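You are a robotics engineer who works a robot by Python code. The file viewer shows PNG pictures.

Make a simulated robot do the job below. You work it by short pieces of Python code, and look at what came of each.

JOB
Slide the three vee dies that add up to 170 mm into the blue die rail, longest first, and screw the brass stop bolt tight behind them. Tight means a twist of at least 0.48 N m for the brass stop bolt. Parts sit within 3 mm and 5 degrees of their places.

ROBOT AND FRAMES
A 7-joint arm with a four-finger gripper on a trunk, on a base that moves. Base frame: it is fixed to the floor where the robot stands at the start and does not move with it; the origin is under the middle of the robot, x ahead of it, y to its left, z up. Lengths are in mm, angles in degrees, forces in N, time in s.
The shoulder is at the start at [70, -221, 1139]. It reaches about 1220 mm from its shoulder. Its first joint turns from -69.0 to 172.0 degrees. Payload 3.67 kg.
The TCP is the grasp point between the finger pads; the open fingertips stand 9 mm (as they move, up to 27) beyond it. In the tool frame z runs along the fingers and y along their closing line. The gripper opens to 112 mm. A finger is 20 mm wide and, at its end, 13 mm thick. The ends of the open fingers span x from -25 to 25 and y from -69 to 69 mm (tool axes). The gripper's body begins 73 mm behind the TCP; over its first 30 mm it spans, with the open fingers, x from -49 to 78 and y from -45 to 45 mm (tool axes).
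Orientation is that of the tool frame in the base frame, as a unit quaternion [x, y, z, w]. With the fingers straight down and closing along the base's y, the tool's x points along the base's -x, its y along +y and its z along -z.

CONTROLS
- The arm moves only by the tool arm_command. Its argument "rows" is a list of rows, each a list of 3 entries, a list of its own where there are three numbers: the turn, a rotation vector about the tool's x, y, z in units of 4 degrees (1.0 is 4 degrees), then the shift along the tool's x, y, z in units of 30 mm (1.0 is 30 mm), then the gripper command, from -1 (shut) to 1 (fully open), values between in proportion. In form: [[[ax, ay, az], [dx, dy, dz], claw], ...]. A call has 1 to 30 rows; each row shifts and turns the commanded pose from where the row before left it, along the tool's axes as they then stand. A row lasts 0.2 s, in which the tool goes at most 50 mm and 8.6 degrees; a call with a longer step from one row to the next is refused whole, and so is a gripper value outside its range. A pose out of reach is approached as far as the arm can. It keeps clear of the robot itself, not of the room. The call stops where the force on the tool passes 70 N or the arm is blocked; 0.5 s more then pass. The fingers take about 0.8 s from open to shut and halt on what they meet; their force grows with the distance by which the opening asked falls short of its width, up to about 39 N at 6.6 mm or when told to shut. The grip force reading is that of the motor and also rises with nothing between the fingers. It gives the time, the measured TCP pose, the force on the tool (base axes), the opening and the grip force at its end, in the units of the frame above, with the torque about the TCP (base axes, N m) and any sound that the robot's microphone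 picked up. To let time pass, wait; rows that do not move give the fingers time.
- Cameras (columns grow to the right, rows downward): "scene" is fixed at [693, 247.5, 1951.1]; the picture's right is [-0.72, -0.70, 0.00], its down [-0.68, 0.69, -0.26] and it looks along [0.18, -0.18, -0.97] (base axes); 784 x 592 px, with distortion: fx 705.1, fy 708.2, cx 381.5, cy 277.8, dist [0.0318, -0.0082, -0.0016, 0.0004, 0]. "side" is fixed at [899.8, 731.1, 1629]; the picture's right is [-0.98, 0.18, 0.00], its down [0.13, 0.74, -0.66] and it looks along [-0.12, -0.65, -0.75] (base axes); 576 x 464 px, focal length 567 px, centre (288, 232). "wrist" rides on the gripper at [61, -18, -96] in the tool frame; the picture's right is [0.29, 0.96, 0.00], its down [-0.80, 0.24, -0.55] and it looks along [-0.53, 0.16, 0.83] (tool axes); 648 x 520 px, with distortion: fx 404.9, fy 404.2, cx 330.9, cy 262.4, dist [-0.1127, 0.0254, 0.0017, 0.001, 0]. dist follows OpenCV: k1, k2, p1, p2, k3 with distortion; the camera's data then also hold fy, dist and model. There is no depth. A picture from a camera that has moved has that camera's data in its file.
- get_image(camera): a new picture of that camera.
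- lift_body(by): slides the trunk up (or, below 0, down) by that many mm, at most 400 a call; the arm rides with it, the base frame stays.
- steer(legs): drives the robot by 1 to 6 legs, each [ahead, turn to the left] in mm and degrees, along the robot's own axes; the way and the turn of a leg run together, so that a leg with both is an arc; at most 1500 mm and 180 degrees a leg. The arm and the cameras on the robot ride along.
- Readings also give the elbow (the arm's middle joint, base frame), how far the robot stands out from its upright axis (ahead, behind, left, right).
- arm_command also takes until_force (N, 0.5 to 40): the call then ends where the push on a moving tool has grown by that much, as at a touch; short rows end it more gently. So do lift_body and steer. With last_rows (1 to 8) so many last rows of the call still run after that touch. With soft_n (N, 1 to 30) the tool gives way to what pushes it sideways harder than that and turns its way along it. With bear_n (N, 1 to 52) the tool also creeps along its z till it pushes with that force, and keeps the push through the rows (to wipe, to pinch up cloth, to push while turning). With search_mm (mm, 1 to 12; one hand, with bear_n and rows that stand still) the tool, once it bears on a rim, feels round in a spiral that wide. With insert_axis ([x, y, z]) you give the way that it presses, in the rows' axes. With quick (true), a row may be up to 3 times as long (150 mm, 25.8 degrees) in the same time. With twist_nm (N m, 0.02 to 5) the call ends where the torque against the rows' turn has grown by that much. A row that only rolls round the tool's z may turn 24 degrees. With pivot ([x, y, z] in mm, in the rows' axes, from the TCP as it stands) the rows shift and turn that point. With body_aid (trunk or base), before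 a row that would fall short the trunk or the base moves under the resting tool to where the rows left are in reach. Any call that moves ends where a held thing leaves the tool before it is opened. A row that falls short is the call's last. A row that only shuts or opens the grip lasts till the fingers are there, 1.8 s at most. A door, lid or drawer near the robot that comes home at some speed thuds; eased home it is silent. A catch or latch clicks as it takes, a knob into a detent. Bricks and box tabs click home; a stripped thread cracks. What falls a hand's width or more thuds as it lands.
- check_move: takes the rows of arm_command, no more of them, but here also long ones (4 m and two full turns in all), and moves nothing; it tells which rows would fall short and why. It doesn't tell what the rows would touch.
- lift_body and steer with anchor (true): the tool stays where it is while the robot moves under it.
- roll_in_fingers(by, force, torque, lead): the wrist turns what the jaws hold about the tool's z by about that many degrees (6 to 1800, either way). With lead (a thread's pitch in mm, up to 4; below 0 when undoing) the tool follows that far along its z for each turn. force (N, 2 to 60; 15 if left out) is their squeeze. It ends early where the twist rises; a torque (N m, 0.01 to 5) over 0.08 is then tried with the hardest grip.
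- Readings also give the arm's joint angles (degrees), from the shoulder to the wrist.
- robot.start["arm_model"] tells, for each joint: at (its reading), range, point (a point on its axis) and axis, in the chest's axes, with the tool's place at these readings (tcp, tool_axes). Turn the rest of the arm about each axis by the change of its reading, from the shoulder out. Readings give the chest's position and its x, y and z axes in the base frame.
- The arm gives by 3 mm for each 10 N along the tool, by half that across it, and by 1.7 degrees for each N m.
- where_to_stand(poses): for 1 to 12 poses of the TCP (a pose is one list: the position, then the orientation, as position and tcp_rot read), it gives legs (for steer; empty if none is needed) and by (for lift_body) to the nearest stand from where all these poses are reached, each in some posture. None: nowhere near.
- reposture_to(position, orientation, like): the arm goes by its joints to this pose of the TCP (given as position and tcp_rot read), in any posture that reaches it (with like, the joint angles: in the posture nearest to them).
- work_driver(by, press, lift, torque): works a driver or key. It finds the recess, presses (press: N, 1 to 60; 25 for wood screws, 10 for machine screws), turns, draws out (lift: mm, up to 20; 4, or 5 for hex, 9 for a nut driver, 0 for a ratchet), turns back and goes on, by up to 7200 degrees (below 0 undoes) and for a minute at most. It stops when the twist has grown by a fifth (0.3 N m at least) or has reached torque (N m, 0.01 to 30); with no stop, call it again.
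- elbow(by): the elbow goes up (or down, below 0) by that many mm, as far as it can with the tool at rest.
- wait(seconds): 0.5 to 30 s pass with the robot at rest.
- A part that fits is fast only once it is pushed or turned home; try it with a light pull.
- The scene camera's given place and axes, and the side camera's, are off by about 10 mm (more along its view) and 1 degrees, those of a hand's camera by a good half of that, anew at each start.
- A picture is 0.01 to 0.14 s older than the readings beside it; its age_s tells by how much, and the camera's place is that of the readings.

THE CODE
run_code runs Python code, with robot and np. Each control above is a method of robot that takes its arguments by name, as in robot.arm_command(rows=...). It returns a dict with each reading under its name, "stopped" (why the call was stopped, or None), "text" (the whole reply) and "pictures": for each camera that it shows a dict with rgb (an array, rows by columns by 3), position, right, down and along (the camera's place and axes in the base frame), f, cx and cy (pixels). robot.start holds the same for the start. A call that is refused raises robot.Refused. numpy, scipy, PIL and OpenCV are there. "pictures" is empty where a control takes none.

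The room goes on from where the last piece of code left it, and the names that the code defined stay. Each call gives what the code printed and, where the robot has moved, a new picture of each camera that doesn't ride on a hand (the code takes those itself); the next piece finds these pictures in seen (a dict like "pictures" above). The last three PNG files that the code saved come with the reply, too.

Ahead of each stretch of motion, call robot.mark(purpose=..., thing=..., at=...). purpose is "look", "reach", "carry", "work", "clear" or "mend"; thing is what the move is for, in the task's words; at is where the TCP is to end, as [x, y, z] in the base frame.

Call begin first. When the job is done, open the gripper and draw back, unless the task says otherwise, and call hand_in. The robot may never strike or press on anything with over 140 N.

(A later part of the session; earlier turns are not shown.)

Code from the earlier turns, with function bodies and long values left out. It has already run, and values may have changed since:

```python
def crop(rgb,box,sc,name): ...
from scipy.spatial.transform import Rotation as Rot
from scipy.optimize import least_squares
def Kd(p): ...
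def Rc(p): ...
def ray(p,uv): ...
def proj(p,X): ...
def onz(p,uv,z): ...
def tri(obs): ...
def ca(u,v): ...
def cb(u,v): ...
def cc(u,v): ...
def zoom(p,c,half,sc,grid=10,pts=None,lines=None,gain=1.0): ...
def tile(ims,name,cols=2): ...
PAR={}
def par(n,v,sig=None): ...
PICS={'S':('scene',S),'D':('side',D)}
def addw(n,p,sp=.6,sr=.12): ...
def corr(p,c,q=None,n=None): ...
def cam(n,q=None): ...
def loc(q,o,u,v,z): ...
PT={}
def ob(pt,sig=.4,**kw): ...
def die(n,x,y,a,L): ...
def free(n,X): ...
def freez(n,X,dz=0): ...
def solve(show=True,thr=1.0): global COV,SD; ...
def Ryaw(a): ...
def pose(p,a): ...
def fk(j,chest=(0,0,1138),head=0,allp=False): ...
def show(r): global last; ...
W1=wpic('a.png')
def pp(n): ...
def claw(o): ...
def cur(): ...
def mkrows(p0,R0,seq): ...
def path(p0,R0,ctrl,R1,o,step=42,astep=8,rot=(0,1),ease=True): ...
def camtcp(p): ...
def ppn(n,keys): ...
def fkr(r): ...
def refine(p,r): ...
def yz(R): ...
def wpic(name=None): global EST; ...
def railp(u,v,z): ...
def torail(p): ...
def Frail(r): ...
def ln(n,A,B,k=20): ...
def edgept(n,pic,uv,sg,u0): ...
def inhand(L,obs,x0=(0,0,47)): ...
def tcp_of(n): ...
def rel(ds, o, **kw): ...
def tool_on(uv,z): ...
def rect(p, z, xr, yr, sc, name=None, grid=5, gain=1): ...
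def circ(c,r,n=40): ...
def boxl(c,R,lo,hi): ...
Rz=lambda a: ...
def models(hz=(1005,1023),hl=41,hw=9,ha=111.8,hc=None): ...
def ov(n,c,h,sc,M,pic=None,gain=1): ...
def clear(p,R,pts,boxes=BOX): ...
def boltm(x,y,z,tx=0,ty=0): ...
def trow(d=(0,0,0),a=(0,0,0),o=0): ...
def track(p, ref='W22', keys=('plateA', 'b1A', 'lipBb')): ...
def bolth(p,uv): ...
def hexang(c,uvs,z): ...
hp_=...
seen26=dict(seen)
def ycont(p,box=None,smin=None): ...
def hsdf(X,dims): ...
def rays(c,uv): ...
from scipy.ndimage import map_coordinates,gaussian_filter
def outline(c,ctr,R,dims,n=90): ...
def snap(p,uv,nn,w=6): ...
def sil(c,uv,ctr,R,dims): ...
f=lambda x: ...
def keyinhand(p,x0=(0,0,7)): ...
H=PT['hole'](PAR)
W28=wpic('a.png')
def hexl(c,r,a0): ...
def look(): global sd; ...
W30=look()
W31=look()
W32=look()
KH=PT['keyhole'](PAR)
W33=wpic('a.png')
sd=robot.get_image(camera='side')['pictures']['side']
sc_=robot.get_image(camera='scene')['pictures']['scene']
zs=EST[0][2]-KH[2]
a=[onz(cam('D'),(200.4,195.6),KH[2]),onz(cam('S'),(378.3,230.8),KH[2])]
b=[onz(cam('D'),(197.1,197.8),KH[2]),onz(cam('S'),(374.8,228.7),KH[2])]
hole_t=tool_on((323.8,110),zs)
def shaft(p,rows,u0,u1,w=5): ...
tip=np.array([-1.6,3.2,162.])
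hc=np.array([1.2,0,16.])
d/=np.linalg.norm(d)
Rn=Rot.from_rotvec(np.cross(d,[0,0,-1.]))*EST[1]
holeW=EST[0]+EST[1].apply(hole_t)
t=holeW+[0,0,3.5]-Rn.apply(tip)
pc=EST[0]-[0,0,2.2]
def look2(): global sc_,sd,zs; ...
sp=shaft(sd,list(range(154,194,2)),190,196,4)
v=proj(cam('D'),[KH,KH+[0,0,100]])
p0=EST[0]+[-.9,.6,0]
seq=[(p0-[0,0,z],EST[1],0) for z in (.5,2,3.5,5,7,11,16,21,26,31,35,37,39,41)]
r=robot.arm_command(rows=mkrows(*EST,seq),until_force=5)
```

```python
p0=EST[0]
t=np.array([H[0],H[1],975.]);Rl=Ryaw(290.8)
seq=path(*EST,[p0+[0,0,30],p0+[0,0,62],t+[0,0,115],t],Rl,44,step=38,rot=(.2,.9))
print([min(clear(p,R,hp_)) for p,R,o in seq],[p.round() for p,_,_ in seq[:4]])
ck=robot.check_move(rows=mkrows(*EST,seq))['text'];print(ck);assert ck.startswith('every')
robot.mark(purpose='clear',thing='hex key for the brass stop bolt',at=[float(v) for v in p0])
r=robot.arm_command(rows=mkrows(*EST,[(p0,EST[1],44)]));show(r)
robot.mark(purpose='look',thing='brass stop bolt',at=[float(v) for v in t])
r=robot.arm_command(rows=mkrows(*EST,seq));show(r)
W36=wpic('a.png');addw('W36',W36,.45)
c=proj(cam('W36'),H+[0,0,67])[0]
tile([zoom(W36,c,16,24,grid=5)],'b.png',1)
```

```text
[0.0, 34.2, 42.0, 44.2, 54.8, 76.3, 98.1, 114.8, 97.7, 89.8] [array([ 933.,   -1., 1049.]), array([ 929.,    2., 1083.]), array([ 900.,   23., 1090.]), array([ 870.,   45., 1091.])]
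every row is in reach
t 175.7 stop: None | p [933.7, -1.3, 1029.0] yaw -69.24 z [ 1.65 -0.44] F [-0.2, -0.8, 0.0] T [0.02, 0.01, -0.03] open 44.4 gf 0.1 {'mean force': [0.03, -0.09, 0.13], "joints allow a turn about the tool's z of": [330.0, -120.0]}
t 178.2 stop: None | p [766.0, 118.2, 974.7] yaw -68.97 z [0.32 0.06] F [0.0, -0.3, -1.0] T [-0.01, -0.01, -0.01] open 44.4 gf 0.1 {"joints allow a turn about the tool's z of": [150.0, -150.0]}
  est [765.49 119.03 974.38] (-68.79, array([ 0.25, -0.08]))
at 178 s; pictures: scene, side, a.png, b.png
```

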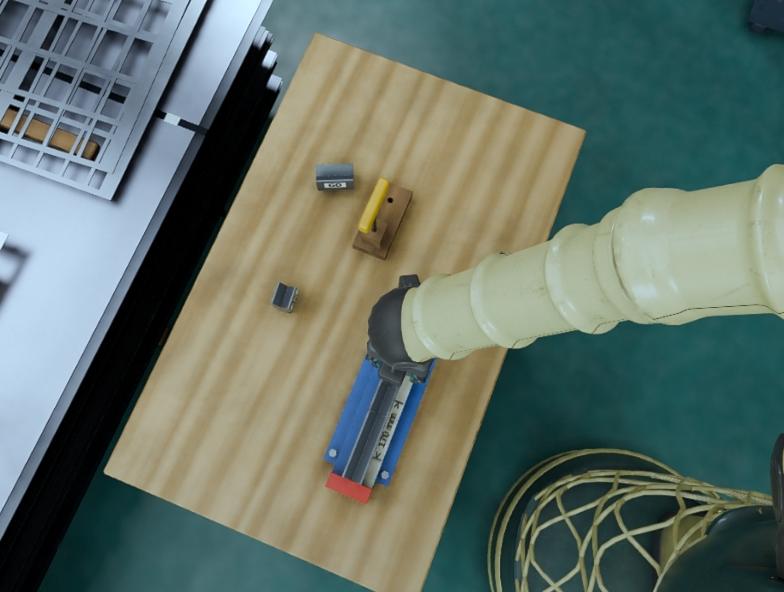

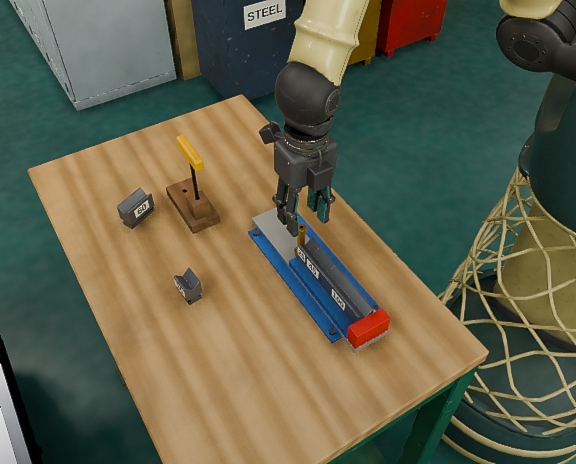

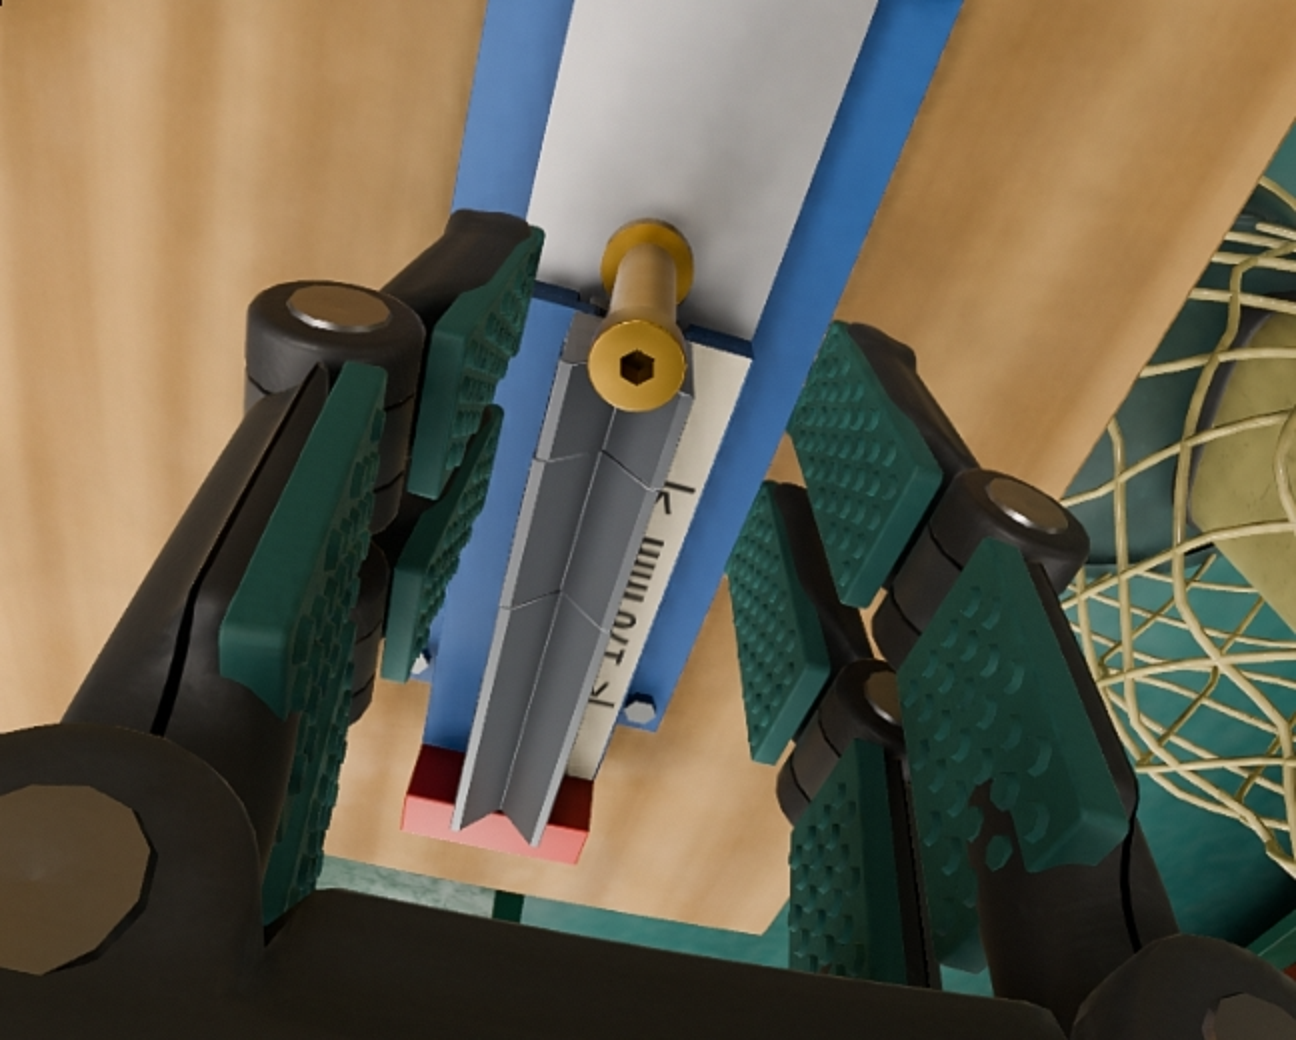

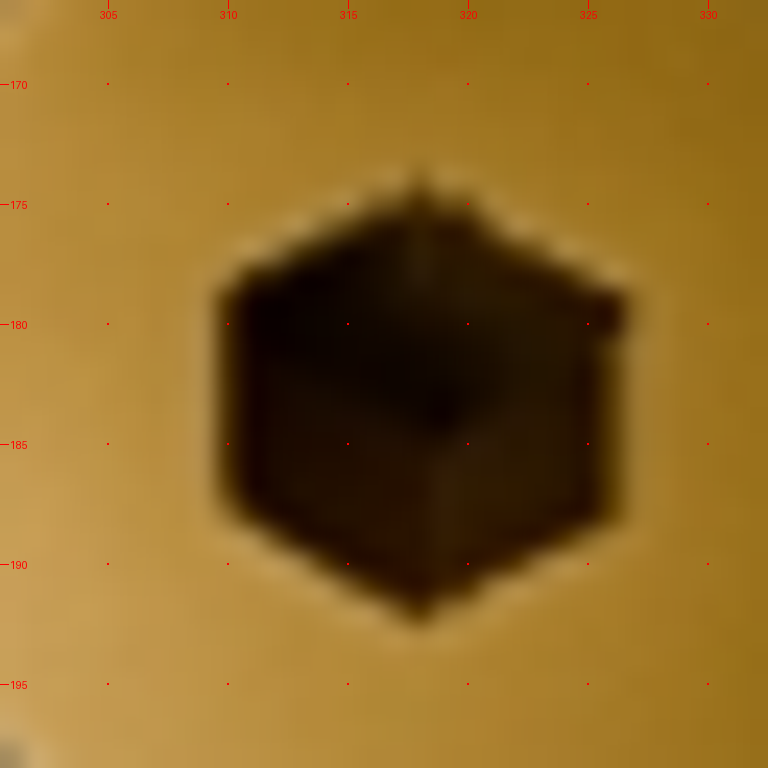

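```python
hexang(cam('W36'),[(318.1,173.8),(326.5,178.7),(326.4,188.2),(318,192.7),(309.6,187.9),(309.5,178.6)],H[2]+67)
def hexfit(n,uv0,a0):
    c=cam(n);g=PICS[n][1]['rgb'].astype(float)@[.3,.59,.11];z=H[2]+67;C=onz(c,uv0,z);P=[]
    for a in np.radians(np.arange(0,360,3)):
        rr=np.linspace(1.5,5.5,160);X=C+np.c_[rr*np.cos(a),rr*np.sin(a),0*rr];uv=proj(c,X);v=map_coordinates(g,[uv[:,1],uv[:,0]],order=1)
        th=(v[20:36].mean()+v[-40:].mean())/2;i=np.where(v<th)[0].max();P.append(X[i,:2])
    P=np.array(P)
    def f(x):
        an=np.radians(x[2]+30+60*np.arange(6));return ((P-x[:2])@np.array([np.cos(an),np.sin(an)])).max(1)-x[3]
    o=least_squares(f,[*C[:2],a0,3.]);print(n,o.x,np.std(o.fun).round(3))
hexfit('W25',(323,229.8),12);hexfit('W36',(318,183.3),5)
tile([zoom(w,(328,114),12,16,gain=1.2,grid=5) for w in (W30,W31,W32)],'a.png',3)
```

```text
centre [767.47 119.26 928.67] r 3.65 corner angle 7.5
W25 [766.8  119.27  14.36   3.01] 0.038
W36 [767.47 119.29   6.71   3.04] 0.038
at 178 s; pictures: a.png
```

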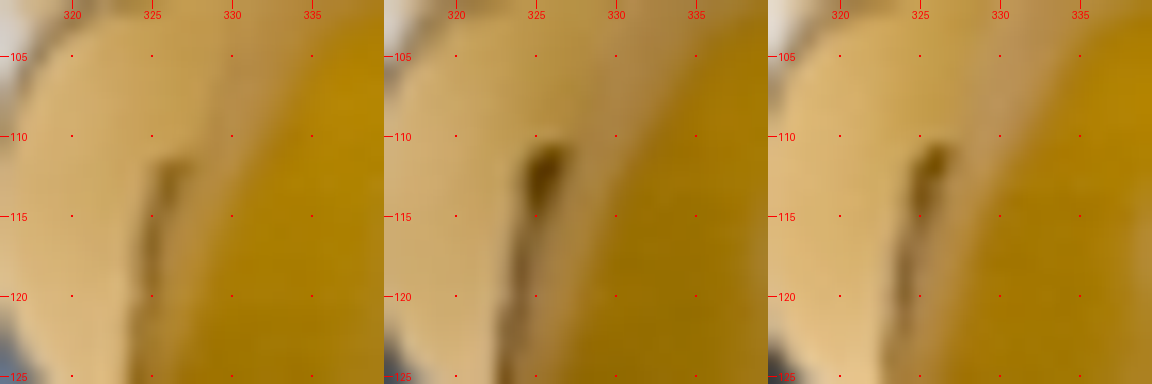

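```python
c=cam('T');ims=[]
for w in (W30,W31,W32):
    z=145.3
    an=np.radians(np.linspace(-150,-60,16));C=np.array([.3,.2,z]);X=C+np.c_[9*np.cos(an),9*np.sin(an),0*an];uv=proj(c,X);nn=uv-proj(c,C);nn/=np.linalg.norm(nn,axis=1)[:,None]
    ims.append(rect(w,z,(-10,11),(-10,6),26,grid=5,gain=1.1))
tile(ims,'a.png',3)
# width of the key's shaft across its flats (side view along the handle, first wrist view)
g=W1['rgb'].astype(float)@[.3,.59,.11];cw=cam('W1');K0=PT['keyhole'](PAR)
vd=cw['position']-K0;vd[2]=0;vd/=np.linalg.norm(vd);n=np.array([-vd[1],vd[0],0]);ss=np.linspace(-7,7,281)
prof=np.mean([map_coordinates(g,proj(cw,K0+[0,0,h]+ss[:,None]*n)[:,::-1].T,order=1) for h in np.arange(15,40,1.)],0)
mid=prof[120:160].mean();l=np.where(prof<(mid+prof[:30].mean())/2)[0].min();rr=np.where(prof<(mid+prof[-30:].mean())/2)[0].max()
wd=ss[rr]-ss[l];th=(np.degrees(np.arctan2(n[1],n[0]))-111.9+30)%60-30;af=wd/np.cos(np.radians(th))*np.cos(np.pi/6)
print('width',wd,'AF',af,'play',30-np.degrees(np.arccos(min(1,6.05/af*np.cos(np.pi/6)))))
```

```text
width 6.150000000000001 AF 5.754136615341802 play 5.58206091719569
at 178 s; pictures: a.png
```

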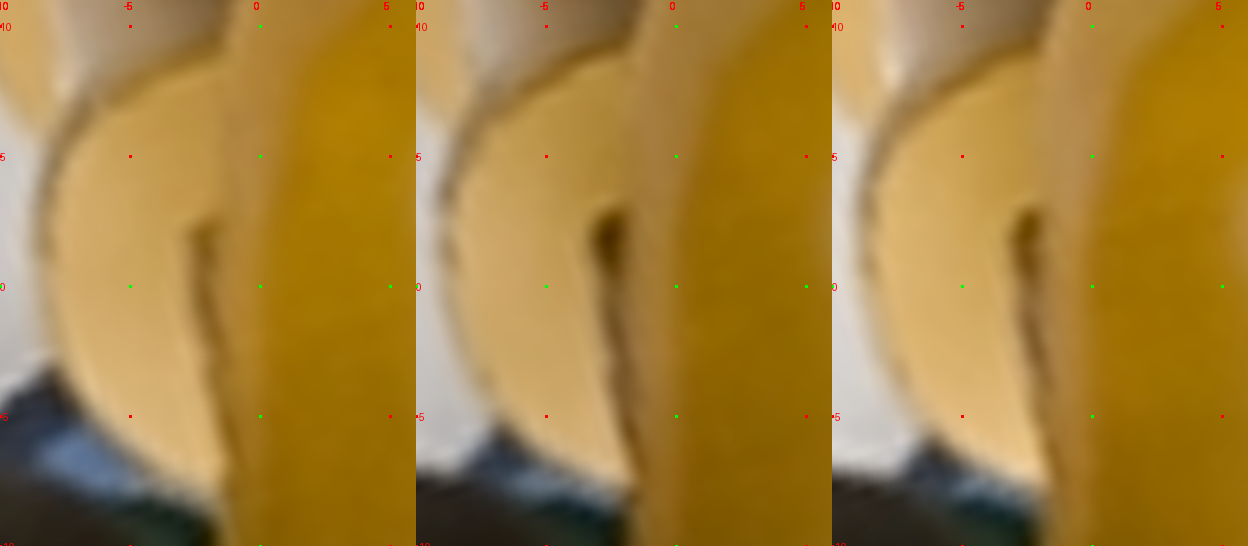

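```python
p0=EST[0];t=p0+[-10,-170,130]
seq=path(*EST,[p0+[0,0,100],t],EST[1],70,step=42)
print(min(min(clear(p,R,hp_)) for p,R,o in seq))
ck=robot.check_move(rows=mkrows(*EST,seq))['text'];print(ck);assert ck.startswith('every')
robot.mark(purpose='clear',thing='brass stop bolt',at=[float(v) for v in t])
r=robot.arm_command(rows=mkrows(*EST,seq));show(r)
sd=robot.get_image(camera='side')['pictures']['side'];sc_=robot.get_image(camera='scene')['pictures']['scene']
tile([zoom(sd,(320,280),80,4.5,grid=0),zoom(sc_,(380,425),80,4.5,grid=0)],'a.png')
```

```text
99.9
every row is in reach
t 180.2 stop: None | p [755.9, -50.7, 1104.7] yaw -68.81 z [0.26 0.38] F [-0.1, -0.5, -0.7] T [-0.01, -0.02, -0.01] open 70.3 gf 0.0 {"joints allow a turn about the tool's z of": [60.0, -50.0]}
at 180 s; pictures: scene, side, a.png
```

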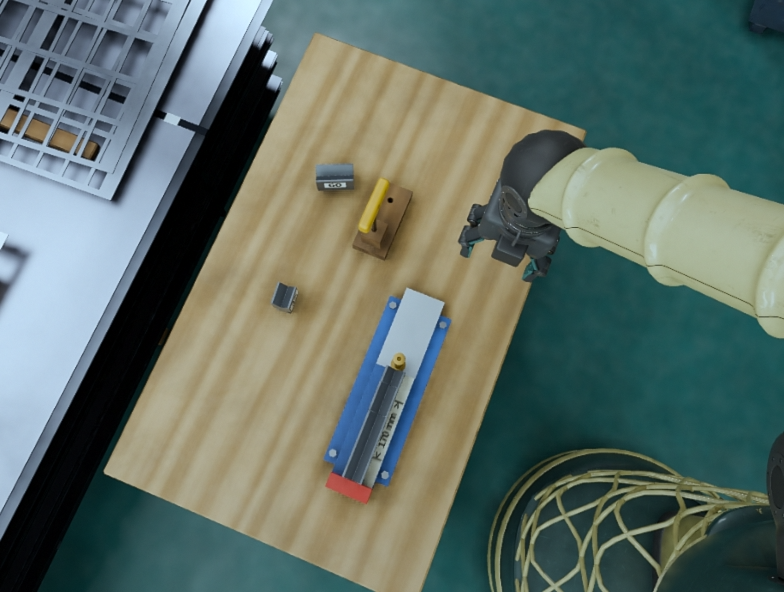

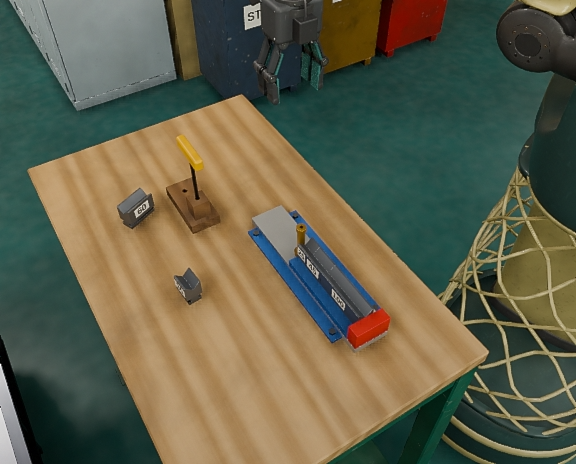

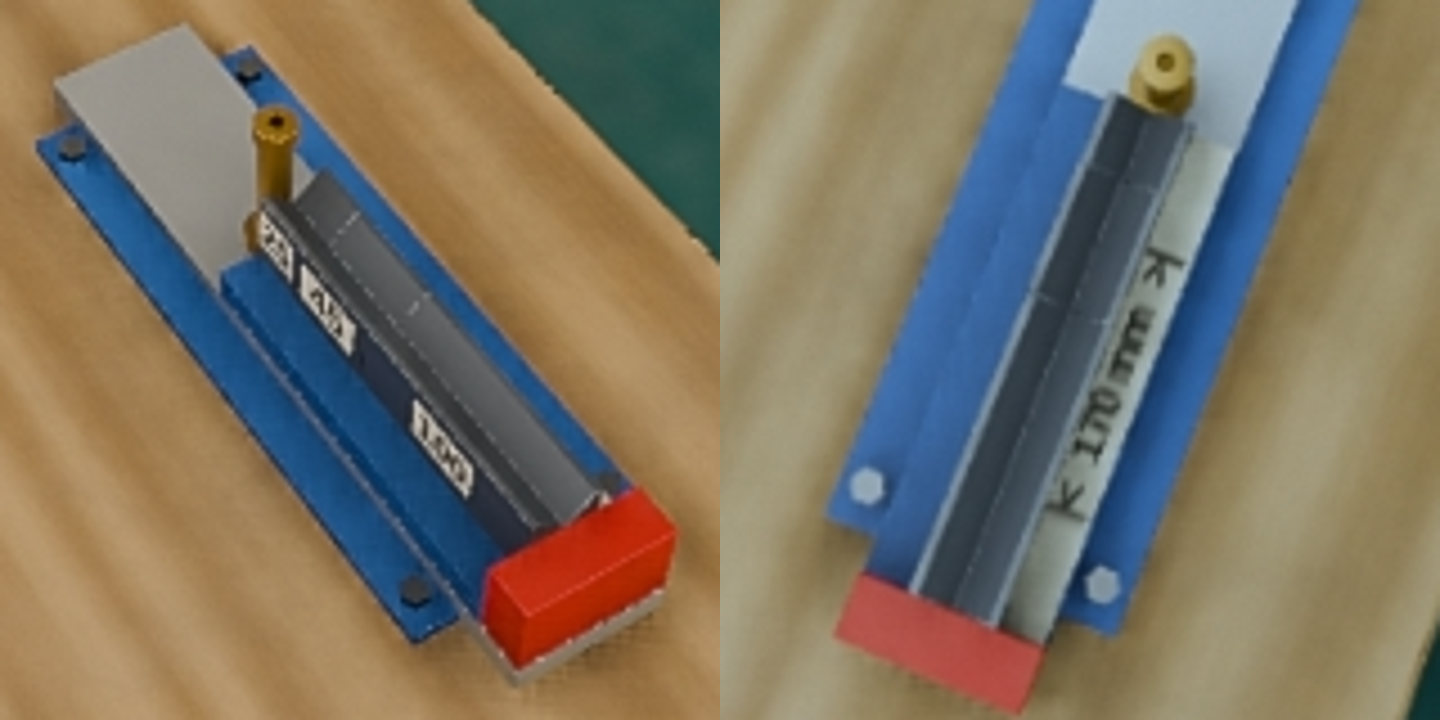

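Request:
hand_in()

```text
Handed in.
```

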